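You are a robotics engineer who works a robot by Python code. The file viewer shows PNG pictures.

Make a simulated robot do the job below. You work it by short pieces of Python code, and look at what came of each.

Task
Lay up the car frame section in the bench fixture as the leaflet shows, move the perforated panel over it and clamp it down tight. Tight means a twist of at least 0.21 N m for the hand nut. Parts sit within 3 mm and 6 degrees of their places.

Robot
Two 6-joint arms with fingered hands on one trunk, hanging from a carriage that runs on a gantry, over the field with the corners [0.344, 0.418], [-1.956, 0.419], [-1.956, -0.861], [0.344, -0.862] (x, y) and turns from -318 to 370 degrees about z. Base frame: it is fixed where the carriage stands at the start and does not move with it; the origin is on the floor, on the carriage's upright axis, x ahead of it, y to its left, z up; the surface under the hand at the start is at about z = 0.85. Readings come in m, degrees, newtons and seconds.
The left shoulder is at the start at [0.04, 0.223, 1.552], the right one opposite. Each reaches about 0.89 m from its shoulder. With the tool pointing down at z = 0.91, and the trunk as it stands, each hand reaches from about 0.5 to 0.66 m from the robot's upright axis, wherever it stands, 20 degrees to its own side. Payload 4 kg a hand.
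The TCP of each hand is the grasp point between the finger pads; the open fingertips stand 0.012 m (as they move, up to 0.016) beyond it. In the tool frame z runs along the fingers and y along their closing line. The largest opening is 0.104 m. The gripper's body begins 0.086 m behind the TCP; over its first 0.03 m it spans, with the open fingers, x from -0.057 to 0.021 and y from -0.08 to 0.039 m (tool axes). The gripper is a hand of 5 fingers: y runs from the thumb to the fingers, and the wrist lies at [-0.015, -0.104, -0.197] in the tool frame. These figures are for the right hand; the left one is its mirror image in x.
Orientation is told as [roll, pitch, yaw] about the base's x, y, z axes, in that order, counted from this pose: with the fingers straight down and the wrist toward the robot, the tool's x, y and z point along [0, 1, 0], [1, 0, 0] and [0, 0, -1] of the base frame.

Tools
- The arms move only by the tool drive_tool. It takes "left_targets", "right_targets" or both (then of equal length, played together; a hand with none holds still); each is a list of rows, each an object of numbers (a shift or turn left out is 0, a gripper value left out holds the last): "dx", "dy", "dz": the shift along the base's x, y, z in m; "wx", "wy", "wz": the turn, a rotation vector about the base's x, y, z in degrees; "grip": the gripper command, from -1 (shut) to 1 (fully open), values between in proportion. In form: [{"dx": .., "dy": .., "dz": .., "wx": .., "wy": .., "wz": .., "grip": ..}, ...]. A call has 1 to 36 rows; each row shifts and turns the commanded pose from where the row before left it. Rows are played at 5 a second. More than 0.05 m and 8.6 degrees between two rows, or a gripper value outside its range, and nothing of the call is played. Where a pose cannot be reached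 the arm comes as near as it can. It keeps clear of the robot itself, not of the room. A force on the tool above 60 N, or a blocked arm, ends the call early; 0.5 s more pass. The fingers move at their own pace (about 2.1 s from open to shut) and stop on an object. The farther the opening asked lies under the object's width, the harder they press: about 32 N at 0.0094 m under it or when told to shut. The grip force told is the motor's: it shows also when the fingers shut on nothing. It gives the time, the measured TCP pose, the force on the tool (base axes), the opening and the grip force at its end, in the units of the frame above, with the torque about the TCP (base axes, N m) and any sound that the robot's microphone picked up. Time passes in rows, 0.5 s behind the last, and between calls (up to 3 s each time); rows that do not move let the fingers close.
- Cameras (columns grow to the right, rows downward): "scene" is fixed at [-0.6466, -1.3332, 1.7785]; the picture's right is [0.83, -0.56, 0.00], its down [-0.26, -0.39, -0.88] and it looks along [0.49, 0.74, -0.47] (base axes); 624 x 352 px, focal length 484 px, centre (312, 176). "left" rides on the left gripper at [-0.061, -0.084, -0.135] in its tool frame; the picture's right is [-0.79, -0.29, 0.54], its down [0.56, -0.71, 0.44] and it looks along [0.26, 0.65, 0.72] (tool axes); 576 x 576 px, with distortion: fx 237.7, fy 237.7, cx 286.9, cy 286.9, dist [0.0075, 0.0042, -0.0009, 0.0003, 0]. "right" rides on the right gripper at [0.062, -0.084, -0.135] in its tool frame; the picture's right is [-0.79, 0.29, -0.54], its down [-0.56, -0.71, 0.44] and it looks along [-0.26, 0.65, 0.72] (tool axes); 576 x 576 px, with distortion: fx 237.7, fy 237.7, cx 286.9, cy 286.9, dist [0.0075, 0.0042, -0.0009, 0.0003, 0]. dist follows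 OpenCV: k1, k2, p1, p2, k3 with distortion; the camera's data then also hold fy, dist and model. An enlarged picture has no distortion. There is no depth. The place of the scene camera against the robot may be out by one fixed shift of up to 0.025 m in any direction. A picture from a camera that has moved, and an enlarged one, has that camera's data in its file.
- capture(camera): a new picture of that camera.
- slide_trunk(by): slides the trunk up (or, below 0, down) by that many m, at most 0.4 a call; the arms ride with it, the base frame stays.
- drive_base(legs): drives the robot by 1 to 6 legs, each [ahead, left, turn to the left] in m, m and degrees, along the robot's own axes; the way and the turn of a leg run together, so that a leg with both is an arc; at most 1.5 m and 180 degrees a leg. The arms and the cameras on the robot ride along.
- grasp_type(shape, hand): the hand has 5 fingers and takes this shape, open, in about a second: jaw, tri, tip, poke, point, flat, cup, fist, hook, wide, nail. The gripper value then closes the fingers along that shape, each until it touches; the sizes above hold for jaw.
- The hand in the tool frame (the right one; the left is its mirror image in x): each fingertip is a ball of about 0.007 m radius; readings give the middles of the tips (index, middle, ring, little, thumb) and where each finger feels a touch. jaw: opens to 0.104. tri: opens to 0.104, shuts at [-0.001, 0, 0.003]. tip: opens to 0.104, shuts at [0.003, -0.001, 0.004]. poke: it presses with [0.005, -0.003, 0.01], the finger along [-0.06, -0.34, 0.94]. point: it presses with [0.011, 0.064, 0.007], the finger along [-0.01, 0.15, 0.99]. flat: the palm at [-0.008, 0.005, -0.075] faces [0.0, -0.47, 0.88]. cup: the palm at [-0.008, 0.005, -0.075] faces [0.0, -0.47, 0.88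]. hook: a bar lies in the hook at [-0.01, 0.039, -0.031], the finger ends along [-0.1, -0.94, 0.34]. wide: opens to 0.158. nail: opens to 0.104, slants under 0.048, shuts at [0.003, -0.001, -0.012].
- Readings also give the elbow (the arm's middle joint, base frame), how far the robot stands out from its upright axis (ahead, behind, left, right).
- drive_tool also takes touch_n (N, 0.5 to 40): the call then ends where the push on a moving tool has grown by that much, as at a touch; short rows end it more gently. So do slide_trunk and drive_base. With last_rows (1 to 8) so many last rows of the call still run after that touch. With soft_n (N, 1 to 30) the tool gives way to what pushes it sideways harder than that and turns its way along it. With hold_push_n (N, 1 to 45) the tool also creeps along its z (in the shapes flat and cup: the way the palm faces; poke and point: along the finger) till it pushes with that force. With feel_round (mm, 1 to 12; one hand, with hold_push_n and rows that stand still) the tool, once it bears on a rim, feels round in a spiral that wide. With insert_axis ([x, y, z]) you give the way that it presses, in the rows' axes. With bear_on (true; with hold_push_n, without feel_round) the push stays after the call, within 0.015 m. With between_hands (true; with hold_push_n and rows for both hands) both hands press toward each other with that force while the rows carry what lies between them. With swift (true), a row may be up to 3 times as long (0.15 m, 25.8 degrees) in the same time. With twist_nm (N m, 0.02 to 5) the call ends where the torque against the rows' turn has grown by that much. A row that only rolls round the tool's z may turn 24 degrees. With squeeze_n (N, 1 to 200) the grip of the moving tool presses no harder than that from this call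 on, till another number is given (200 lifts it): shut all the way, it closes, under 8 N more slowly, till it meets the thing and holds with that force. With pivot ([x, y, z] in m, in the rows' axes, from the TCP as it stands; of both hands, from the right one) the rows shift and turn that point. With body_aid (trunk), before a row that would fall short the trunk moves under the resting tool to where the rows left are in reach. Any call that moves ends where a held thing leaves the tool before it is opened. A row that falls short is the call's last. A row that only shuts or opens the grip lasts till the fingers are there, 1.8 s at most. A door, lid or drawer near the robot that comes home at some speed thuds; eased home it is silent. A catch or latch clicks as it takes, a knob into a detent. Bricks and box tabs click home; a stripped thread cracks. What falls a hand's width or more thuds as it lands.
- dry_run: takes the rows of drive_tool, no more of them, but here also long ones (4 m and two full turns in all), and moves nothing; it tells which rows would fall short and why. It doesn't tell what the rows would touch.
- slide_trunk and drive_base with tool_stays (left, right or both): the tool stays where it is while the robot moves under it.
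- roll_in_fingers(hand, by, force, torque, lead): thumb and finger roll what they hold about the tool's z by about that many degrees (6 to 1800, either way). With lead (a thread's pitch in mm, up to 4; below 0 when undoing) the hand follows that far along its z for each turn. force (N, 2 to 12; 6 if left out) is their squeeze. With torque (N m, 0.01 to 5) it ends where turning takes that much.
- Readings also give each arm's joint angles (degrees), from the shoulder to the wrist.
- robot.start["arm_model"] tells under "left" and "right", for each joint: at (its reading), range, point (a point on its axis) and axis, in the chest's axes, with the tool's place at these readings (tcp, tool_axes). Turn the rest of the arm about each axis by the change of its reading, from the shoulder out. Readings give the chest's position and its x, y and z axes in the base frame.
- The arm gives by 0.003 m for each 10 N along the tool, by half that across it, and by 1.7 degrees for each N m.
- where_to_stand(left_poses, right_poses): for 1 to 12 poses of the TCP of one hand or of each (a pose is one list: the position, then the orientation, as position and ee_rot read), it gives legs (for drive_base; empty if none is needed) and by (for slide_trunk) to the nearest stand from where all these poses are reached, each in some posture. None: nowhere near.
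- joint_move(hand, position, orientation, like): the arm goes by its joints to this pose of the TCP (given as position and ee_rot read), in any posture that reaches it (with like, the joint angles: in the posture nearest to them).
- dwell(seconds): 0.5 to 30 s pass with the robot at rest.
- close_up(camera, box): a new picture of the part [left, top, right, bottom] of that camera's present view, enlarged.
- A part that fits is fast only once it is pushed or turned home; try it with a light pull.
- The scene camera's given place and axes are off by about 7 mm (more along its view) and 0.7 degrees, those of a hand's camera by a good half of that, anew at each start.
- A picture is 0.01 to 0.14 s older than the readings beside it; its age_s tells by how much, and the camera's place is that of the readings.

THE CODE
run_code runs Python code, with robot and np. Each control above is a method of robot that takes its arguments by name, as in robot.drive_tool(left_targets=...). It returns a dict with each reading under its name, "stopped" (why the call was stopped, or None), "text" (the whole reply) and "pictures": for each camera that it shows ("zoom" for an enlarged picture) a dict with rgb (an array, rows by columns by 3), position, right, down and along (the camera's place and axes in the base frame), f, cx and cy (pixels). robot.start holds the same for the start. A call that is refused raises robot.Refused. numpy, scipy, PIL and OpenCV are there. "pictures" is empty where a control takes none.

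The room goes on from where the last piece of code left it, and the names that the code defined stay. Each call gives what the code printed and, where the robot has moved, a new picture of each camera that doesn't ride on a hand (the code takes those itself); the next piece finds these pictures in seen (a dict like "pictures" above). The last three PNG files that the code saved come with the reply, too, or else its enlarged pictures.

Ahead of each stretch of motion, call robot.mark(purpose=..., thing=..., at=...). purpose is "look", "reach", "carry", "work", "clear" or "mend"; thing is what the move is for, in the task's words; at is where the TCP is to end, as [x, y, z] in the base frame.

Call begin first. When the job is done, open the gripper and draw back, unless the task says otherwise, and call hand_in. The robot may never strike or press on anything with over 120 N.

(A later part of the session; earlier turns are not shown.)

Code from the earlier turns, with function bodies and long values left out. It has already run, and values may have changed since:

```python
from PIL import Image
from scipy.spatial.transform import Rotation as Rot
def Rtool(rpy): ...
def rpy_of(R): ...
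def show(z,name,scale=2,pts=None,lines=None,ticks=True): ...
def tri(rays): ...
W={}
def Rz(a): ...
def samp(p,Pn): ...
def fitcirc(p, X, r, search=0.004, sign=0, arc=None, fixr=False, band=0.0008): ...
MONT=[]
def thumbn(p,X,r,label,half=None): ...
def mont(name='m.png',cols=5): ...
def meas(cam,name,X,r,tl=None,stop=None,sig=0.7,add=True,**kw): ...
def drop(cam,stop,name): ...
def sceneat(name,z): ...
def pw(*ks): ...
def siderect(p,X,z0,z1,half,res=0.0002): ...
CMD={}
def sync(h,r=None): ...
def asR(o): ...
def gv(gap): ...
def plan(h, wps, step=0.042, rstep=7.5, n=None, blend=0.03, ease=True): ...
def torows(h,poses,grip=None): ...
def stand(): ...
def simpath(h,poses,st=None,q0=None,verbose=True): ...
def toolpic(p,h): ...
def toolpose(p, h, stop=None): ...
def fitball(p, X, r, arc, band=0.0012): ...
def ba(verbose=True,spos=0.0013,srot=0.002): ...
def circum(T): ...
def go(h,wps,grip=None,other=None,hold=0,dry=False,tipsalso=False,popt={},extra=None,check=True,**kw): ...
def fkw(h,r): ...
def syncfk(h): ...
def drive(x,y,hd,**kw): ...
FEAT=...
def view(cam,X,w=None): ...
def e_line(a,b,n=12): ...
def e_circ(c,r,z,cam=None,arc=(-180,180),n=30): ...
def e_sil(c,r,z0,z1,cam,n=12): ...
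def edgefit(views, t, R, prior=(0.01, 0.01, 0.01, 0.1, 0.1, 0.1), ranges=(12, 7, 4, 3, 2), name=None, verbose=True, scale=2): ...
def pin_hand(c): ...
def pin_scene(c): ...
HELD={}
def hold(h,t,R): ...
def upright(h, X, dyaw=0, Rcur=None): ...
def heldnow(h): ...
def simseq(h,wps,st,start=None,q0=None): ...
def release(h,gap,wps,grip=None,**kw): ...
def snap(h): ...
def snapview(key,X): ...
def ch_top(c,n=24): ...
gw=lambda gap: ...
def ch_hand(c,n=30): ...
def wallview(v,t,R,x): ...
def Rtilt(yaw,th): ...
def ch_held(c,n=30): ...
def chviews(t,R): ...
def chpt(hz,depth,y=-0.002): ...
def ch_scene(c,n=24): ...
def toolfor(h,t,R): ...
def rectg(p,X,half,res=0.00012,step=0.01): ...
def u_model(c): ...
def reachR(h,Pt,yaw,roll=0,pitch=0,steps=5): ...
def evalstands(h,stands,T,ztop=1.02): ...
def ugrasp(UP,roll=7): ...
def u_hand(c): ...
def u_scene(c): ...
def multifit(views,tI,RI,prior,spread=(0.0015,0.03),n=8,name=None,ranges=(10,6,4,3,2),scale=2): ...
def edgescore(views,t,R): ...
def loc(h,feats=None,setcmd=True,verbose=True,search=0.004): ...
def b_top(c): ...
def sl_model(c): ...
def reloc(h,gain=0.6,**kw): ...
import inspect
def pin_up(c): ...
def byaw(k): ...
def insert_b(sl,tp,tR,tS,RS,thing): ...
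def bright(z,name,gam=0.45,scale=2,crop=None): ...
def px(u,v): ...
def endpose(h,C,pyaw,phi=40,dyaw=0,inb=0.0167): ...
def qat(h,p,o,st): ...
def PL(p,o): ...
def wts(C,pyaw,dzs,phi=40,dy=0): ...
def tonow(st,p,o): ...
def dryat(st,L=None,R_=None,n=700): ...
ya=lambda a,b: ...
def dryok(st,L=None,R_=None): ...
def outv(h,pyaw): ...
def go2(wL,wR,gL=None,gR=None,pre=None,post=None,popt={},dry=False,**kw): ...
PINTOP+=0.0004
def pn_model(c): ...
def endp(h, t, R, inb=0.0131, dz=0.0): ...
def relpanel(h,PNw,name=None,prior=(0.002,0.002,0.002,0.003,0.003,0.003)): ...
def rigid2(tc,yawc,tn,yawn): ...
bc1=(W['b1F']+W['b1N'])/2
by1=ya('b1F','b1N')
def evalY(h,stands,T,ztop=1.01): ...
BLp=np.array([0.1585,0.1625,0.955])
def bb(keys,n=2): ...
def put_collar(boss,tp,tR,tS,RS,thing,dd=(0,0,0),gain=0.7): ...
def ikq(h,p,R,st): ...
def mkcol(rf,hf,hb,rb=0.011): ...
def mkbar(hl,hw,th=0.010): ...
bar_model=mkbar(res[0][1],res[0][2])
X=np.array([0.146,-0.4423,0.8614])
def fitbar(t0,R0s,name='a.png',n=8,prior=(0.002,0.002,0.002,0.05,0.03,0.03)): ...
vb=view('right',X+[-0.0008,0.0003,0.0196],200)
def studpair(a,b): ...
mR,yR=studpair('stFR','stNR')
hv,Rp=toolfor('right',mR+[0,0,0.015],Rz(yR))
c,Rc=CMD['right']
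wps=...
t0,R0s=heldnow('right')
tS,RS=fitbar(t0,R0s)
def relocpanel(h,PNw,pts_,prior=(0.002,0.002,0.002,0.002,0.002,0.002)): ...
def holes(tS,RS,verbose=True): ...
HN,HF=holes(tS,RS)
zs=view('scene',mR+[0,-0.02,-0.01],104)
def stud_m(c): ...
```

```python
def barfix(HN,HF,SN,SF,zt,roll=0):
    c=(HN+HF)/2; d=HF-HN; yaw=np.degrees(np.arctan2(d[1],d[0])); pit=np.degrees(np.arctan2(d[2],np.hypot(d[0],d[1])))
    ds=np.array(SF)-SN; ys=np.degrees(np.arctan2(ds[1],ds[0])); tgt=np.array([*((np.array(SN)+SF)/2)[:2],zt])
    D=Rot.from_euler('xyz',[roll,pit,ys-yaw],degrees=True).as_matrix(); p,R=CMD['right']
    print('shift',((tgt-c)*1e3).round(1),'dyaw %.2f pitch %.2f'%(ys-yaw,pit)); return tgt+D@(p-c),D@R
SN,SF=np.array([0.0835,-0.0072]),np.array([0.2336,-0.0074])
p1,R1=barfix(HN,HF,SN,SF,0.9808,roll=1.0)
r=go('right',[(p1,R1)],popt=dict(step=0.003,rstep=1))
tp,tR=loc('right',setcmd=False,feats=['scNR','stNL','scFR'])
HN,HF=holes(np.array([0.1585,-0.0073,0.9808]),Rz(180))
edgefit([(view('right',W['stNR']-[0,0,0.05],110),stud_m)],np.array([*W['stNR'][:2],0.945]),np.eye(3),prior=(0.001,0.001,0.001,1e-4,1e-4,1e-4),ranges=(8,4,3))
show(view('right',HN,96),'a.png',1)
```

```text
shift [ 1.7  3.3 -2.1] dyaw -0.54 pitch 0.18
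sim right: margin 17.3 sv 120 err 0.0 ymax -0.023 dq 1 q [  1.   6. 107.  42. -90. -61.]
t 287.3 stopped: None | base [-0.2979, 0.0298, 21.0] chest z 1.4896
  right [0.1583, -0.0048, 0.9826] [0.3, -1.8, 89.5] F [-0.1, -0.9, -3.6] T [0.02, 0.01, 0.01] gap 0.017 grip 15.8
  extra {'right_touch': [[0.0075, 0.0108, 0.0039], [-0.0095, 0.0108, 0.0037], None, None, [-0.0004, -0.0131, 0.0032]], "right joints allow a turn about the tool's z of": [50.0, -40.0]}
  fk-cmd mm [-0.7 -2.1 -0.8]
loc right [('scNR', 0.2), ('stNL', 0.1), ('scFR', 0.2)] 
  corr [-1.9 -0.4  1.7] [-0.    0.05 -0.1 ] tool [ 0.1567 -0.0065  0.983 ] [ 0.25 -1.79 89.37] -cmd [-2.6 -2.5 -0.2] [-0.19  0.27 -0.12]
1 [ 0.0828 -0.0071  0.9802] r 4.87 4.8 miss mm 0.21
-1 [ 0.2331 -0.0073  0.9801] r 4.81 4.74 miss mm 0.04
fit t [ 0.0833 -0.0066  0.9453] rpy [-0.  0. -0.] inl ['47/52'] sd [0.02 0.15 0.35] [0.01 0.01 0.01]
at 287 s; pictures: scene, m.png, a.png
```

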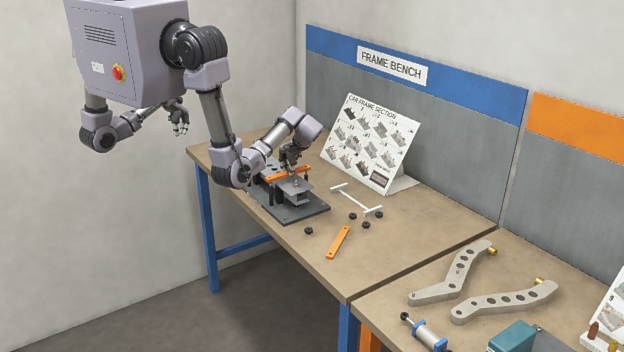

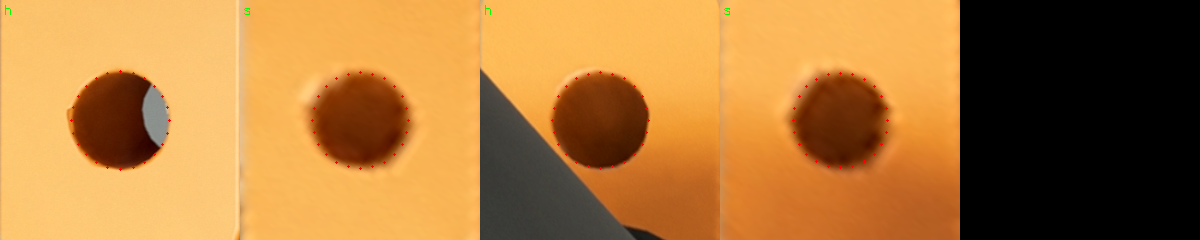

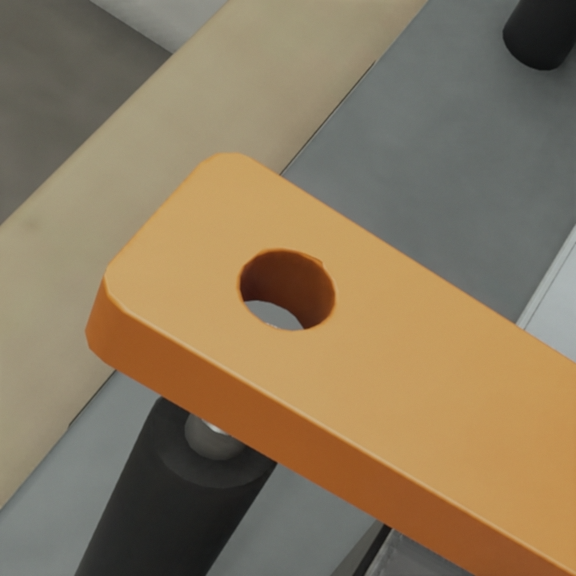

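```python
c,Rc=CMD['right']
r=go('right',[(c+[0.0005,0,-0.001],None),(c+[0.0005,0,-0.0065],None)],popt=dict(step=0.002,blend=0.0005),touch_n=3)
tp,tR=loc('right',setcmd=False,feats=['scNR','stNL','scFR'],verbose=False)
HN,HF=holes(np.array([0.1585,-0.0073,0.974]),Rz(180))
show(view('right',HN,96),'a.png',1)
```

```text
sim right: margin 17.3 sv 122 err 0.0 ymax -0.023 dq 1 q [  1.   6. 106.  42. -89. -62.]
t 288.9 stopped: None | base [-0.2979, 0.0298, 21.0] chest z 1.4896
  right [0.1588, -0.0049, 0.9747] [0.3, -1.8, 89.5] F [-0.1, -0.1, -3.6] T [-0.04, 0.02, -0.02] gap 0.017 grip 16.1
  extra {'right_touch': [[0.0071, 0.0107, 0.0039], [-0.0098, 0.011, 0.0036], None, None, [0.0004, -0.0127, 0.0027]], "right joints allow a turn about the tool's z of": [60.0, -40.0]}
  fk-cmd mm [-1.3 -2.5 -1.7]
1 [ 0.0832 -0.0071  0.9736] r 4.89 4.8 miss mm 0.26
-1 [ 0.2334 -0.0071  0.9733] r 4.81 4.74 miss mm 0.06
at 289 s; pictures: scene, m.png, a.png
```

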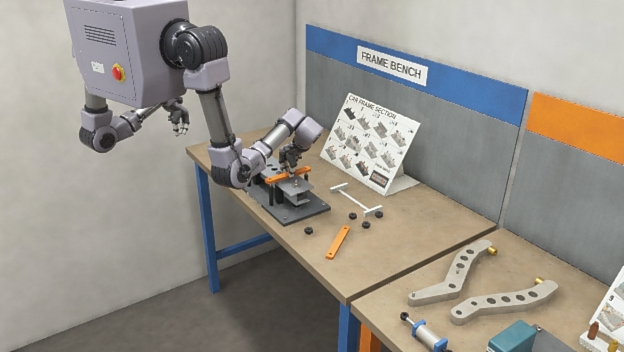

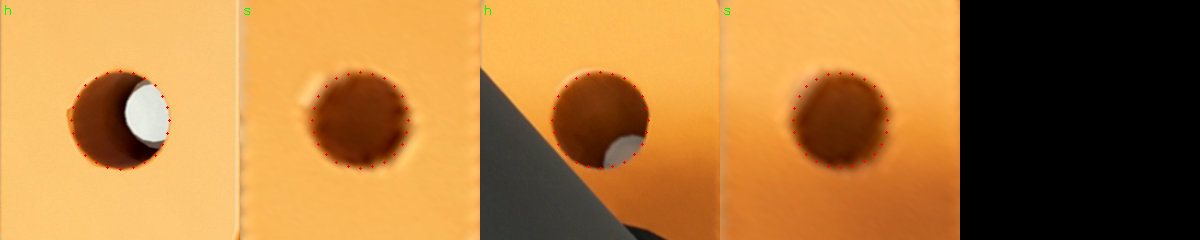

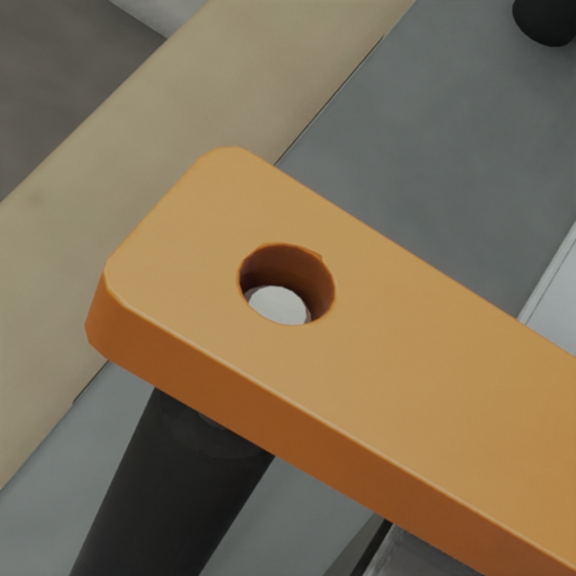

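```python
c,Rc=CMD['right']
r=go('right',[(c+[0,0,-(0.9735-0.9558)-0.0007],None)],popt=dict(step=0.004),touch_n=6,extra=[{},{}])
tp,tR=loc('right',setcmd=False,feats=['scNR','stNL','scFR'],verbose=False)
z=view('right',[0.12,-0.02,0.955],200); show(z,'a.png',1); zs=view('scene',mR-[0,0,0.01],70); show(zs,'b.png',2)
edgefit([(z,bar_model),(zs,bar_model)],np.array([0.1585,-0.0072,0.956]),Rz(180),prior=(0.001,0.001,0.001,0.02,0.01,0.01),ranges=(5,3,2))
```

```text
sim right: margin 17.0 sv 124 err 0.0 ymax -0.022 dq 1 q [  1.   6. 102.  42. -87. -64.]
t 290.8 stopped: stopped in row 7 (right hand): the force on the tool changed by as much as was asked; the commanded pose now lies on the row's line, as far along as the tool got | base [-0.2979, 0.0298, 21.0] chest z 1.4895
  right [0.1588, -0.0053, 0.9598] [0.3, -1.8, 89.6] F [-0.1, 0.7, -1.8] T [-0.01, -0.01, 0.03] gap 0.0165 grip 13.6
  extra {'right_touch': [[0.0073, 0.0111, 0.0036], [-0.0099, 0.0108, 0.0039], None, None, [-0.0003, -0.0128, 0.003]], "right joints allow a turn about the tool's z of": [60.0, -50.0], 'stopped in row 7 (right hand)': "the force on the tool changed by as much as was asked; the commanded pose now lies on the row's line, as far along as the tool got"}
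fit t [ 0.1581 -0.007   0.958 ] rpy [ -0.45  -0.02 179.68] inl ['54/141', '145/204'] sd [0.03 0.06 0.05] [0.13 0.04 0.05]
at 291 s; pictures: scene, a.png, b.png
```

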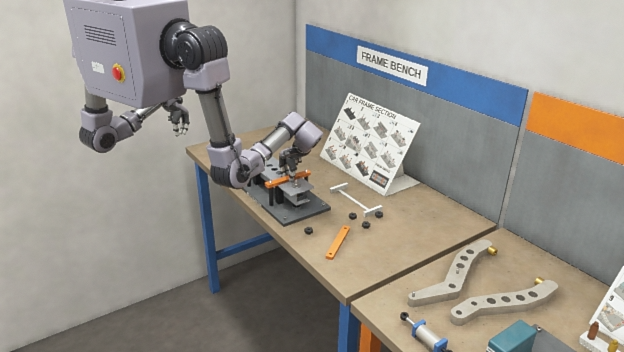

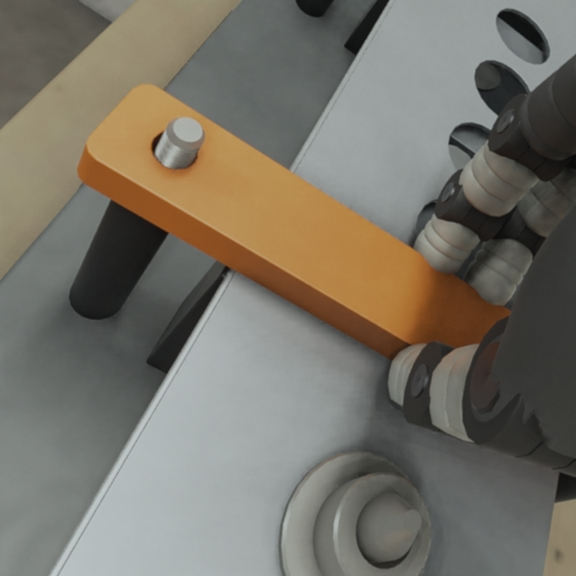

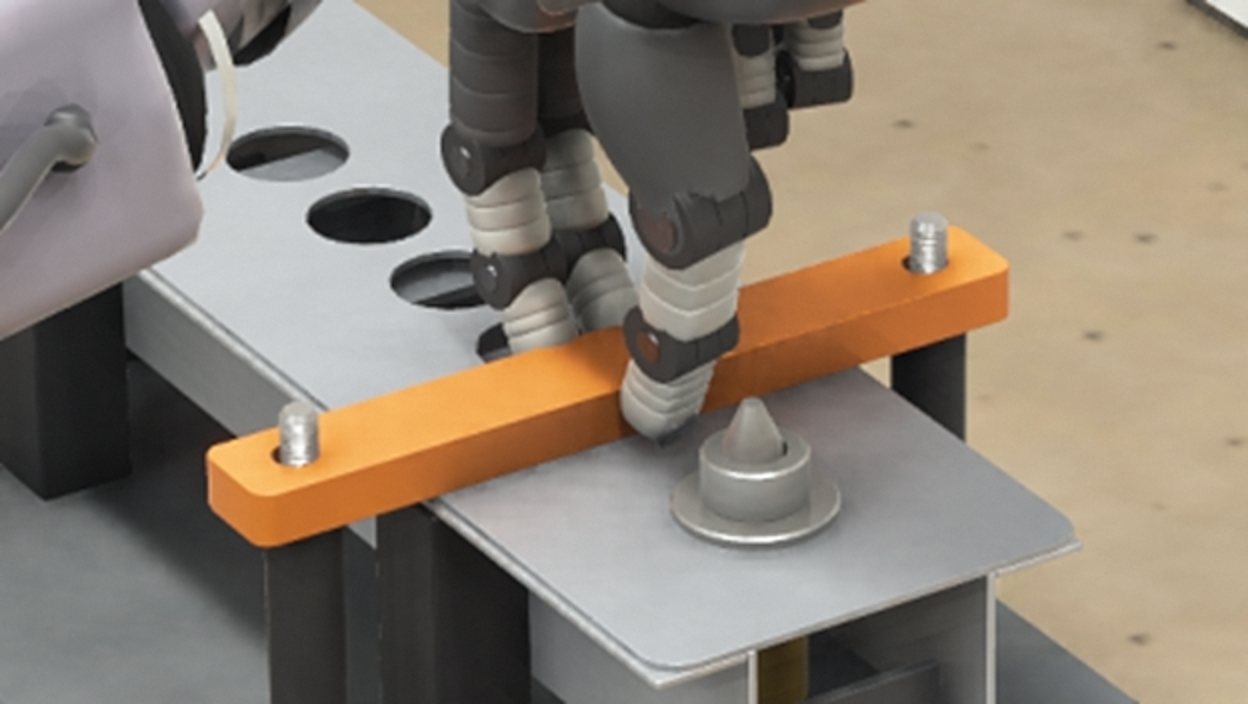

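```python
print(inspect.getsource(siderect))
z=view('right',W['stNL']-[0,0,0.012],96); a=siderect(z,W['stNL'],0.94,0.972,0.008,res=0.00004)
print(type(a))
z2=view('right',W['stNR']-[0,0,0.005],60); show(z2,'b.png',1)
zs=view('scene',W['nut3']-[0,0,0.008],40); show(zs,'c.png',1)
Image.fromarray(np.asarray(a).astype('uint8')).save('a.png')
```

```text
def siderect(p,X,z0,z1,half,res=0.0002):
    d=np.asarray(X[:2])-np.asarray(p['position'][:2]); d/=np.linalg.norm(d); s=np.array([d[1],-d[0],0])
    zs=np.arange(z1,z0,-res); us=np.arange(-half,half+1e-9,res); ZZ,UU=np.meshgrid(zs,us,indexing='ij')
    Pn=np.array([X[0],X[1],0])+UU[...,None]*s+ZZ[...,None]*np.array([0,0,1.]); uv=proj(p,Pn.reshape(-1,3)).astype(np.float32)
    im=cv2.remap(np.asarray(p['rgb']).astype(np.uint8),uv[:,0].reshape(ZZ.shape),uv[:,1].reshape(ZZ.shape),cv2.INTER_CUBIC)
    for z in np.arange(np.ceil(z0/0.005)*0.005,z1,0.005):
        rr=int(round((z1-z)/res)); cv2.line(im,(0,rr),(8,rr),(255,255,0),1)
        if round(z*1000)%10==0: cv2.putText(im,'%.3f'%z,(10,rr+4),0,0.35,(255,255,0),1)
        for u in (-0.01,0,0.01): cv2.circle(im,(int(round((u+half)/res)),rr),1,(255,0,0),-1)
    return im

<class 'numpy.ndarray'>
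at 291 s; pictures: b.png, c.png, a.png
```

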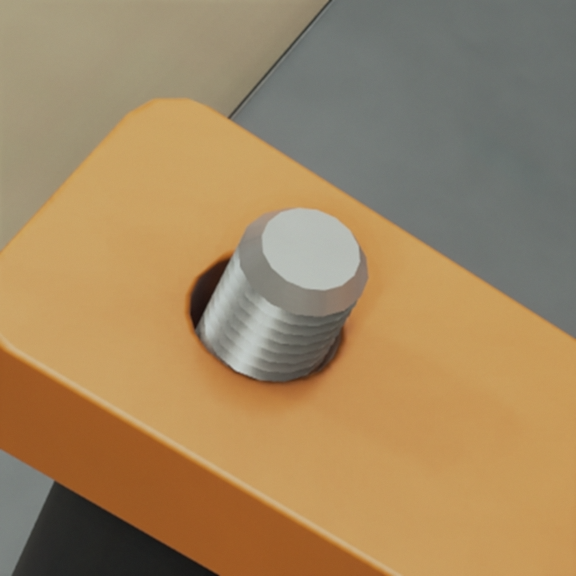

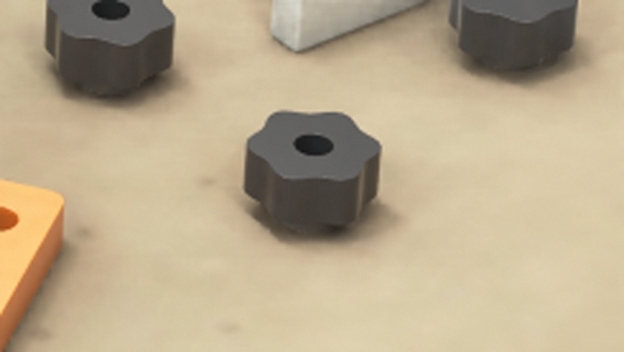

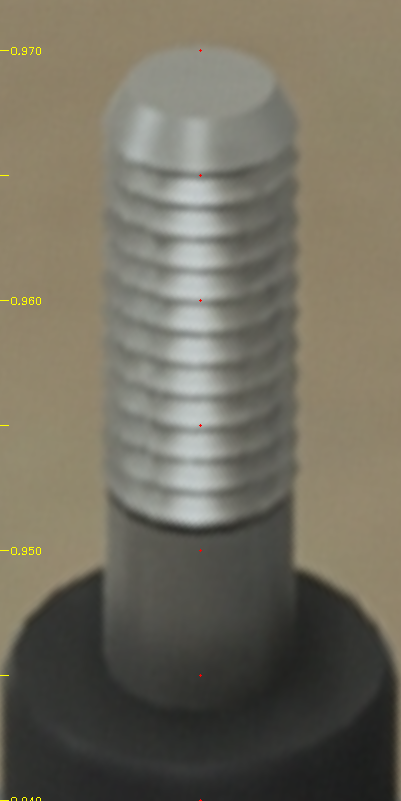

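```python
def starfit(p,C,r0=0.010,r1=0.0175):
    an=np.radians(np.arange(0,360,3.)); D=np.c_[np.cos(an),np.sin(an),0*an]; best_=None
    for ph in np.arange(0,60,1.):
        for rm in np.arange(0.0115,0.0145,0.00025):
            for am in (0.0008,0.0011,0.0014,0.0018):
                rr=rm+am*np.cos(6*(an-np.radians(ph))); e=np.linalg.norm(samp(p,C+D*(rr[:,None]+0.0004))-samp(p,C+D*(rr[:,None]-0.0004)),axis=1); s=np.sqrt(e).mean()
                if best_ is None or s>best_[0]: best_=(s,ph,rm,am)
    return best_
NPH={}; MONT.clear()
for k in ('nut1','nut2','nut3','nut4'):
    zs=view('scene',W[k],30); b=starfit(zs,W[k]); NPH[k]=b[1]; print(k,W[k],np.round(b,4)); thumbn(zs,W[k],b[2],k,half=0.022)
mont()
st5=np.array([[x,y,hd,1.49] for x in np.arange(-0.48,-0.35,0.02) for y in np.arange(-0.28,0.0,0.03) for hd in (45,50,55,60,65)])
T={'B1':(bc1,[by1-90]),'BL':(BLp,[90])}
for k in ('nut1','nut2','nut3','nut4'): T[k]=(W[k],[NPH[k]+30+d for d in (-120,-60,0)])
for k in ('stNL','stFL','stFR','stNR'): T[k]=(W[k],[45,75,105,135])
E5=evalY('right',st5,T)
M5={k:np.max(list(v.values()),0) for k,v in E5.items()}
for k in ('stNL','stFL','stFR','stNR'): M5[k]=np.max([np.minimum(E5[k][a],E5[k][a+30]) for a in (45,75,105)],0)
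m=np.min(list(M5.values()),0)
for i in np.argsort(-m)[:4]: print(round(m[i],1),st5[i].round(2),{k:{int(y):int(s[i]) for y,s in v.items()} for k,v in E5.items()})
```

```text
nut1 [ 0.1091 -0.2096  0.8681] [ 7.4794 14.      0.0138  0.0011]
nut2 [ 0.2868 -0.2203  0.8681] [7.8404 8.     0.0138 0.0011]
nut3 [ 0.2897 -0.2885  0.8681] [ 7.8526 24.      0.0138  0.0011]
nut4 [ 0.3699 -0.2641  0.8681] [6.8226 1.     0.0138 0.0011]
12.2 [-0.4  -0.16 55.    1.49] {'B1': {-55: 12}, 'BL': {90: 18}, 'nut1': {-76: -26, -16: 20, 44: -21}, 'nut2': {-82: 3, -22: 32, 38: 0}, 'nut3': {-66: 15, -6: -11, 54: -18}, 'nut4': {-89: -27, -29: 23, 31: 8}, 'stNL': {45: -14, 75: 7, 105: 14, 135: 16}, 'stFL': {45: 16, 75: 22, 105: 10, 135: -21}, 'stFR': {45: 34, 75: 42, 105: 37, 135: 19}, 'stNR': {45: 15, 75: 24, 105: 29, 135: 23}}
11.9 [-0.38 -0.16 55.    1.49] {'B1': {-55: 12}, 'BL': {90: 17}, 'nut1': {-76: -27, -16: 18, 44: -18}, 'nut2': {-82: 0, -22: 30, 38: -7}, 'nut3': {-66: 13, -6: -15, 54: -23}, 'nut4': {-89: -21, -29: 30, 31: 4}, 'stNL': {45: -24, 75: 4, 105: 11, 135: 14}, 'stFL': {45: 14, 75: 20, 105: 21, 135: -17}, 'stFR': {45: 32, 75: 41, 105: 41, 135: 19}, 'stNR': {45: 11, 75: 22, 105: 26, 135: 23}}
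11.9 [-0.42 -0.22 60.    1.49] {'B1': {-55: 11}, 'BL': {90: 21}, 'nut1': {-76: -31, -16: 23, 44: -2}, 'nut2': {-82: 1, -22: 34, 38: 5}, 'nut3': {-66: 13, -6: 2, 54: -16}, 'nut4': {-89: -36, -29: 13, 31: 5}, 'stNL': {45: 3, 75: 11, 105: 17, 135: 18}, 'stFL': {45: 18, 75: 19, 105: -16, 135: -30}, 'stFR': {45: 34, 75: 42, 105: 31, 135: 6}, 'stNR': {45: 17, 75: 28, 105: 35, 135: 25}}
11.7 [-0.42 -0.16 55.    1.49] {'B1': {-55: 12}, 'BL': {90: 20}, 'nut1': {-76: -25, -16: 22, 44: -16}, 'nut2': {-82: 5, -22: 34, 38: 4}, 'nut3': {-66: 16, -6: 0, 54: -12}, 'nut4': {-89: -35, -29: 11, 31: 0}, 'stNL': {45: 1, 75: 9, 105: 16, 135: 17}, 'stFL': {45: 17, 75: 23, 105: -11, 135: -25}, 'stFR': {45: 35, 75: 42, 105: 32, 135: 12}, 'stNR': {45: 18, 75: 27, 105: 32, 135: 23}}
at 291 s; pictures: m.png
```

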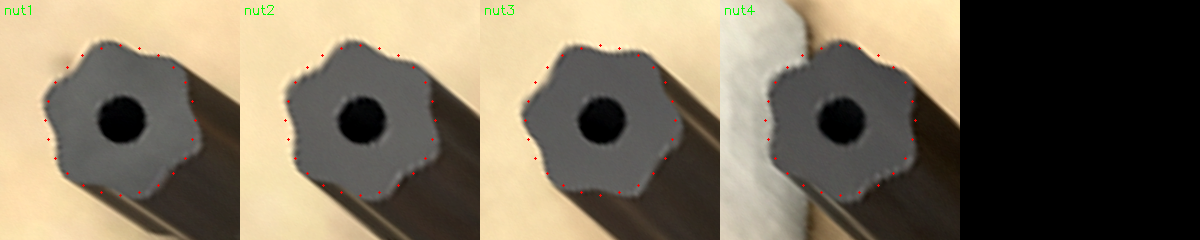

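```python
S3=[-0.41,-0.16,55,1.49]
Rb1=Rtool([0,0,by1-90]); hb1=bc1*[1,1,0]+[0,0,0.888]-Rb1@[0.003,0,0]
preR=tonow(S3,hb1+[0,0,0.035],Rb1); c,Rc=CMD['right']; print(preR[0],rpy_of(preR[1]))
wps=[(c+[0,0,0.042],Rc),([0.165,-0.16,1.0],Rtool([0,0,25])),preR]
s_,q,ps=simseq('right',wps,stand()); print(s_,q.round(0))
s_,q,ps=simseq('right',[(hb1-[0,0,0.025],Rb1)],S3,(hb1+[0,0,0.035],Rb1),q); print(s_,q.round(0))
s_,q,ps=simseq('right',[(hb1+[0,0,0.03],Rb1),([0.2,-0.2,1.005],Rtool([0,0,-20])),([0.16,0.13,1.015],Rtool([0,0,86])),(BLp+[0,0,0.04],Rtool([0,0,90])),(BLp,None)],S3,ps,q); print(s_,q.round(0))
seq=[('nut1',-16,'stNL',115),('nut4',-29,'stFR',75),('nut2',-22,'stFL',80),('nut3',-66,'stNR',90)]
for k,yw,st_,ys in seq:
    mid=(ps[0]+W[k])/2; mid[2]=1.01; mid[0]+=0.02; y0=rpy_of(ps[1])[2]
    s1_,q,ps=simseq('right',[(ps[0]+[0,0,0.04],ps[1]),(mid,Rtool([0,0,(y0+yw)/2-10])),(W[k]+[0,0,0.05],Rtool([0,0,yw])),(W[k],None)],S3,ps,q)
    mid=(W[st_]+W[k])/2; mid[2]=1.01; mid[0]+=0.02
    s2_,q,ps=simseq('right',[(ps[0]+[0,0,0.05],ps[1]),(mid,Rtool([0,0,(ys+yw)/2-10])),(W[st_]+[0,0,0.045],Rtool([0,0,ys])),(W[st_]+[0,0,0.005],None)],S3,ps,q)
    s3_=simseq('right',[(ps[0],Rtool([0,0,ys-45]))],S3,ps,q)[0]
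    print(k,s1_,'|',st_,s2_,q.round(0),'| turn',s3_)
```

```text
[ 0.086  -0.4103  0.9225] [  0.      0.    -89.576]
m 17 sv 98 e  0 y-0.02 dq  9 [-29.  32. 100.  -3. -88. 123.]
m 29 sv114 e  0 y-0.16 dq  8 [-23.  25.  85.  -9. -79. 120.]
m 20 sv 91 e  0 y0.14 dq 10 [ 24.   9.  69.  32. -65. -43.]
nut1 m 20 sv116 e  0 y0.14 dq  9 | stNL m 16 sv116 e  0 y0.15 dq  9 [ 22.   5.  78.  37. -81. -61.] | turn m  7 sv125 e  0 y0.15 dq  7
nut4 m 17 sv 56 e  0 y0.15 dq 14 | stFR m 43 sv 73 e  0 y-0.03 dq 12 [  4.  32.  87.  47. -58. -26.] | turn m 31 sv111 e  0 y0.01 dq  9
nut2 m 39 sv111 e  0 y-0.03 dq  9 | stFL m 24 sv 83 e  0 y0.15 dq  9 [ 33.  13.  57.  32. -59. -38.] | turn m 15 sv 88 e  0 y0.18 dq  9
nut3 m 24 sv 80 e  0 y0.14 dq 10 | stNR m 26 sv 90 e  0 y-0.04 dq 10 [-11.  24. 110.  41. -65. -30.] | turn m 17 sv112 e  0 y-0.01 dq  7
at 291 s; pictures: none, as the robot has not moved
```

```python
n=len(plan('right',wps,blend=0.018))
robot.mark(purpose='reach',thing='second clamp bar',at=hb1.tolist())
r=release('right',0.030,wps,grip=[None]*4+[gv(0.039)]*(n-4),popt=dict(blend=0.018))
r=drive(*S3[:3])
r=go('right',[(hb1,Rb1)],popt=dict(step=0.025))
MONT.clear(); tp,tR=reloc('right')
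Rb=Rz(by1); vs=[view('right',bc1+Rb@[0.055,0,0],130),view('right',bc1+Rb@[-0.05,0,0],130)]
BF=edgefit([(v,bar_model) for v in vs],bc1,Rb,prior=(0.001,0.001,0.0005,1e-3,1e-3,5e-3),ranges=(8,4,3,2),name='a.png',scale=1); print(bc1,by1)
zs=view('scene',[0.159,0.06,0.95]); show(zs,'b.png',2)
```

```text
sim right: margin 17.4 sv 98 err 0.0 ymax -0.023 dq 9 q [-29.  32. 100.  -3. -88. 123.]
t 297.9 stopped: None | base [-0.2979, 0.0299, 21.0] chest z 1.4896
  right [0.0861, -0.4077, 0.9229] [-0.1, -0.2, -89.8] F [0.1, -0.9, 0.3] T [-0.01, -0.01, -0.01] gap 0.038 grip 0.0
  extra {"right joints allow a turn about the tool's z of": [60.0, -90.0]}
t 300.2 stopped: None | base [-0.4108, -0.1606, 55.5] chest z 1.4894
  left [-0.456, 0.3192, 1.021] [0.1, 10.1, 70.6] F [0.1, 0.1, 0.1] T [0.01, 0.02, 0.02] gap 0.0217 grip 0.2
  right [0.1565, -0.3037, 0.9228] [-0.1, -0.2, -55.1] F [0.3, -0.7, -0.3] T [-0.01, 0.01, -0.01] gap 0.038 grip 0.1
sim right: margin 27.8 sv 111 err 0.0 ymax -0.162 dq 4 q [-26.  28.  92.  -6. -83. 122.]
t 301.2 stopped: None | base [-0.411, -0.161, 55.6] chest z 1.4894
  right [0.1552, -0.3098, 0.8888] [-0.3, -0.3, -55.5] F [-0.3, -0.3, 0.4] T [0.02, -0.01, 0.0] gap 0.038 grip 0.0
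  extra {"right joints allow a turn about the tool's z of": [60.0, -90.0]}
  fk-cmd mm [-1.2 -0.4  0.2]
loc right [('nut2', 0.6), ('nut3', 0.1), ('b1F', 0.2), ('nut4', 0.7)] 
  corr [-0.1  0.8  0.6] [ 0.02  0.04 -0.11] tool [ 0.1538 -0.3103  0.8895] [ -0.16  -0.14 -55.57] -cmd [-1.2 -0.8  1.5] [-0.16 -0.14  0.01]
fit t [ 0.1579 -0.3083  0.8608] rpy [ 0.05  0.01 34.41] inl ['80/106', '30/112'] sd [0.05 0.04 0.11] [0.05 0.05 0.03]
[ 0.1575 -0.3078  0.862 ] 34.424038612542425
at 301 s; pictures: scene, a.png, b.png
```

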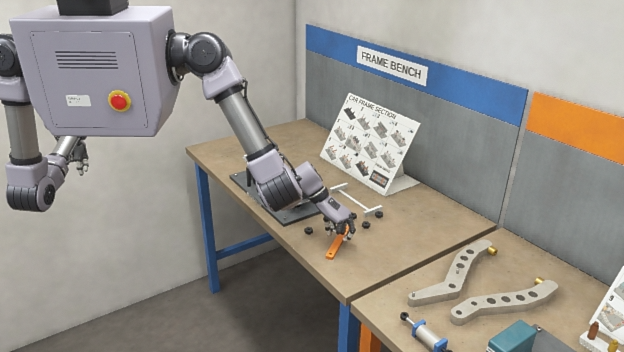

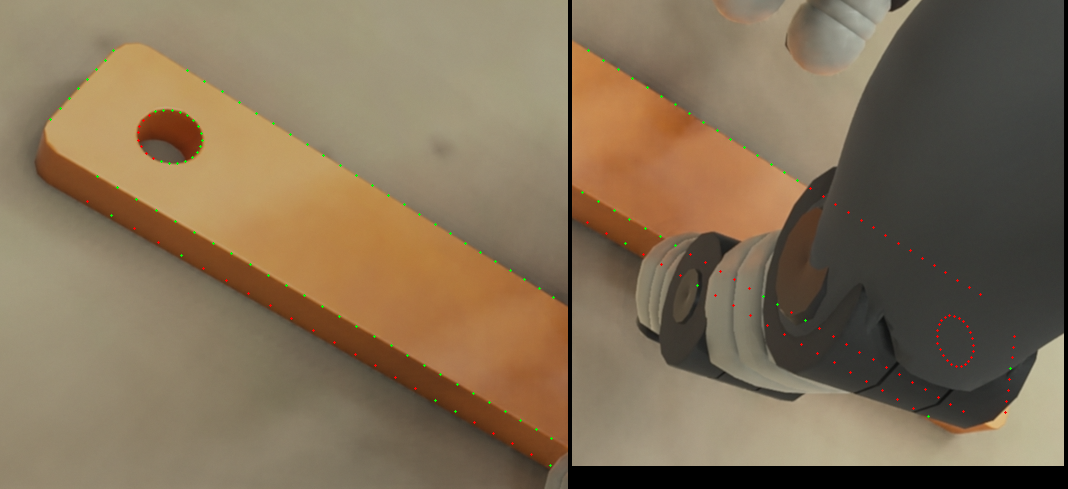

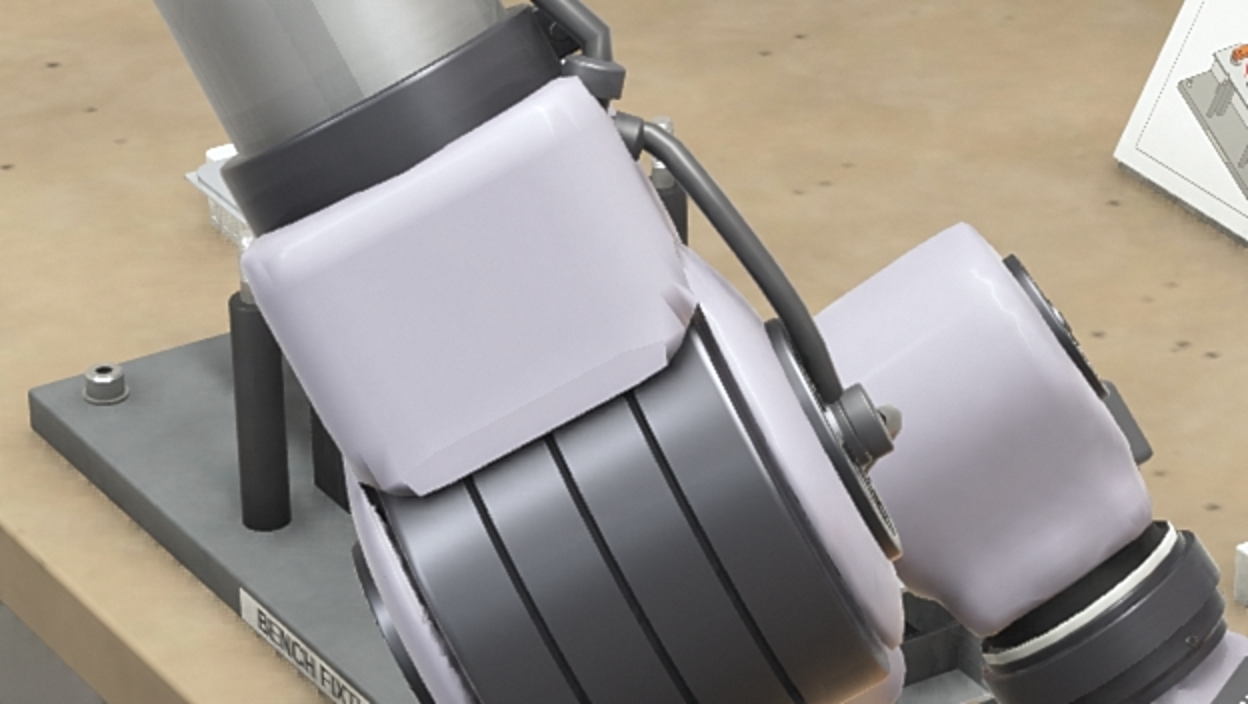

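```python
for k in ('b1F','b1N'): FEAT.pop(k,None)
Rb1=Rtool([0,-0.4,34.41-90]); X=np.array([0.1577,-0.3081,0.8614]); g=X*[1,1,0]+[0,0,0.8627+0.0036]-Rb1@[0.002,0,0.0036]; g[2]=0.8627
robot.mark(purpose='reach',thing='second clamp bar',at=g.tolist())
r=go('right',[(g,Rb1)],popt=dict(step=0.012),extra=[dict(grip=gv(0.012)),{},{}],tipsalso=True)
vb=view('right',X,200); show(vb,'a.png',2)
```

```text
sim right: margin 32.4 sv 122 err 0.0 ymax -0.163 dq 2 q [-23.  26.  85.  -9. -79. 121.]
t 304.2 stopped: None | base [-0.411, -0.161, 55.6] chest z 1.4894
  right [0.1569, -0.3078, 0.8624] [-0.2, -0.3, -55.5] F [0.6, 1.0, 0.5] T [0.0, 0.02, 0.0] gap 0.0179 grip 20.7
   tips [[0.0067, 0.0154, 0.0046], [-0.0101, 0.0158, 0.0037], [-0.0273, -0.0056, -0.0639], [-0.0415, -0.0094, -0.0677], [0.0002, -0.0171, 0.0029]] q [-22.8, 25.6, 0.0, 85.1, -9.0, -79.0, 120.9]
  extra {'left_mean force': [0.09, 0.28, 0.33], 'right_mean force': [0.51, 0.39, -0.14], 'right_touch': [[0.0076, 0.0117, 0.0023], [-0.0106, 0.0118, 0.004], None, None, [-0.0004, -0.0123, 0.0024]], "right joints allow a turn about the tool's z of": [70.0, -90.0]}
  fk-cmd mm [ 0.3  2.2 -0.9]
at 304 s; pictures: scene, a.png
```

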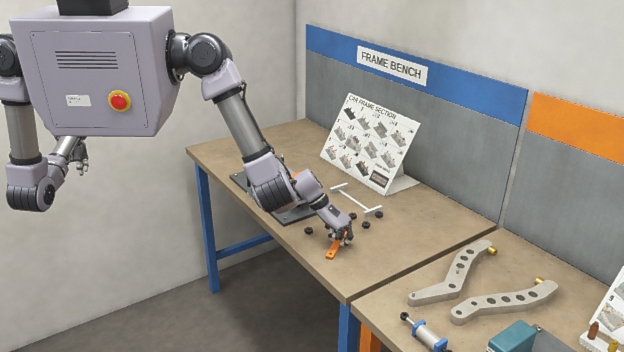

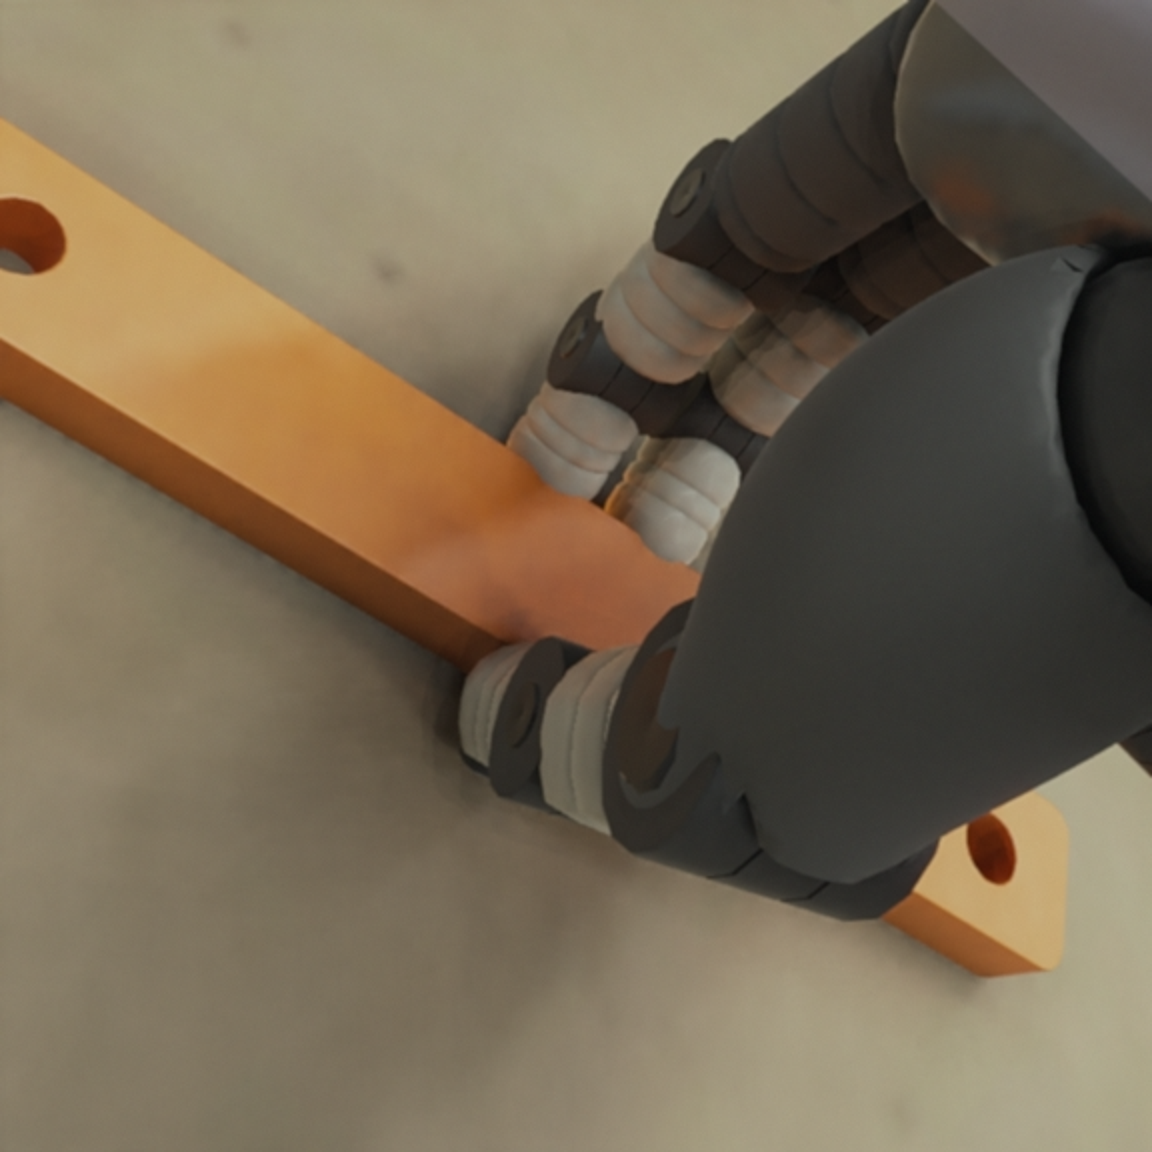

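```python
HELD['right']=(np.array([0.001,-0.0003,0.0015]),HELD['right'][1])
mL,yL=studpair('stFL','stNL')
hv,Rp=toolfor('right',mL+[0,0,0.014],Rz(yL)); c,Rc=CMD['right']; print(hv,rpy_of(Rp))
wps=[(c+[0,0.003,0.055],Rc),([0.2,-0.23,1.008],Rtool([0,0,-28])),([hv[0],hv[1]-0.03,1.018],Rtool([0,0,86])),(hv+[0,0,0.012],Rp),(hv,Rp)]
P_=plan('right',wps,blend=0.02,rstep=6.5); print(np.array([[*p,rpy_of(R)[2]] for p,R in P_[:12]]).round(3))
robot.mark(purpose='carry',thing='second clamp bar',at=BLp.tolist())
r=go('right',wps,popt=dict(blend=0.02,rstep=6.5),tipsalso=True)
MONT.clear(); tp,tR=loc('right',setcmd=False,feats=['scNL','scFL','stNR','stFR'])
t0,R0s=heldnow('right'); print(t0)
show(robot.capture(camera='right')['pictures']['right'],'a.png',2)
show(view('scene',mL),'b.png',2)
```

```text
[0.1595 0.1627 0.9842] [ 0.2571 -1.0584 90.021 ]
[[  0.156  -0.308   0.885 -55.59 ]
 [  0.159  -0.301   0.922 -54.187]
 [  0.168  -0.285   0.943 -47.868]
 [  0.178  -0.267   0.964 -41.55 ]
 [  0.188  -0.25    0.984 -35.232]
 [  0.197  -0.231   1.003 -28.914]
 [  0.198  -0.213   1.008 -22.595]
 [  0.196  -0.193   1.009 -16.276]
 [  0.194  -0.173   1.01   -9.957]
 [  0.191  -0.152   1.01   -3.638]
 [  0.189  -0.132   1.011   2.681]
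 [  0.187  -0.112   1.011   9.   ]]
sim right: margin 21.4 sv 77 err 0.0 ymax 0.136 dq 10 q [ 23.  10.  75.  33. -68. -40.]
t 310.6 stopped: None | base [-0.411, -0.1609, 55.6] chest z 1.4894
  right [0.1623, 0.1644, 0.9852] [0.6, -1.0, 90.0] F [-0.1, -0.5, -3.3] T [-0.01, -0.01, 0.03] gap 0.0174 grip 18.5
   tips [[0.0067, 0.0154, 0.0046], [-0.0101, 0.0158, 0.0037], [-0.0262, -0.0039, -0.0658], [-0.043, -0.0067, -0.0709], [0.0002, -0.0171, 0.0029]] q [23.5, 10.6, 0.0, 74.3, 33.7, -68.2, -40.0]
  extra {'right_touch': [[0.0071, 0.0126, 0.0045], [-0.0105, 0.0122, 0.0043], None, None, [0.0002, -0.0115, 0.0028]], "right joints allow a turn about the tool's z of": [150.0, -50.0]}
  fk-cmd mm [2.9 1.5 0.4]
loc right [('scNL', 0.1)] 
  corr [-1.1  0.2  0.3] [0.01 0.04 0.03] tool [0.1618 0.164  0.9841] [ 0.55 -0.82 89.91] -cmd [ 2.3  1.3 -0.1] [ 0.3   0.24 -0.11]
[0.1608 0.1637 0.9826]
at 311 s; pictures: scene, a.png, b.png
```

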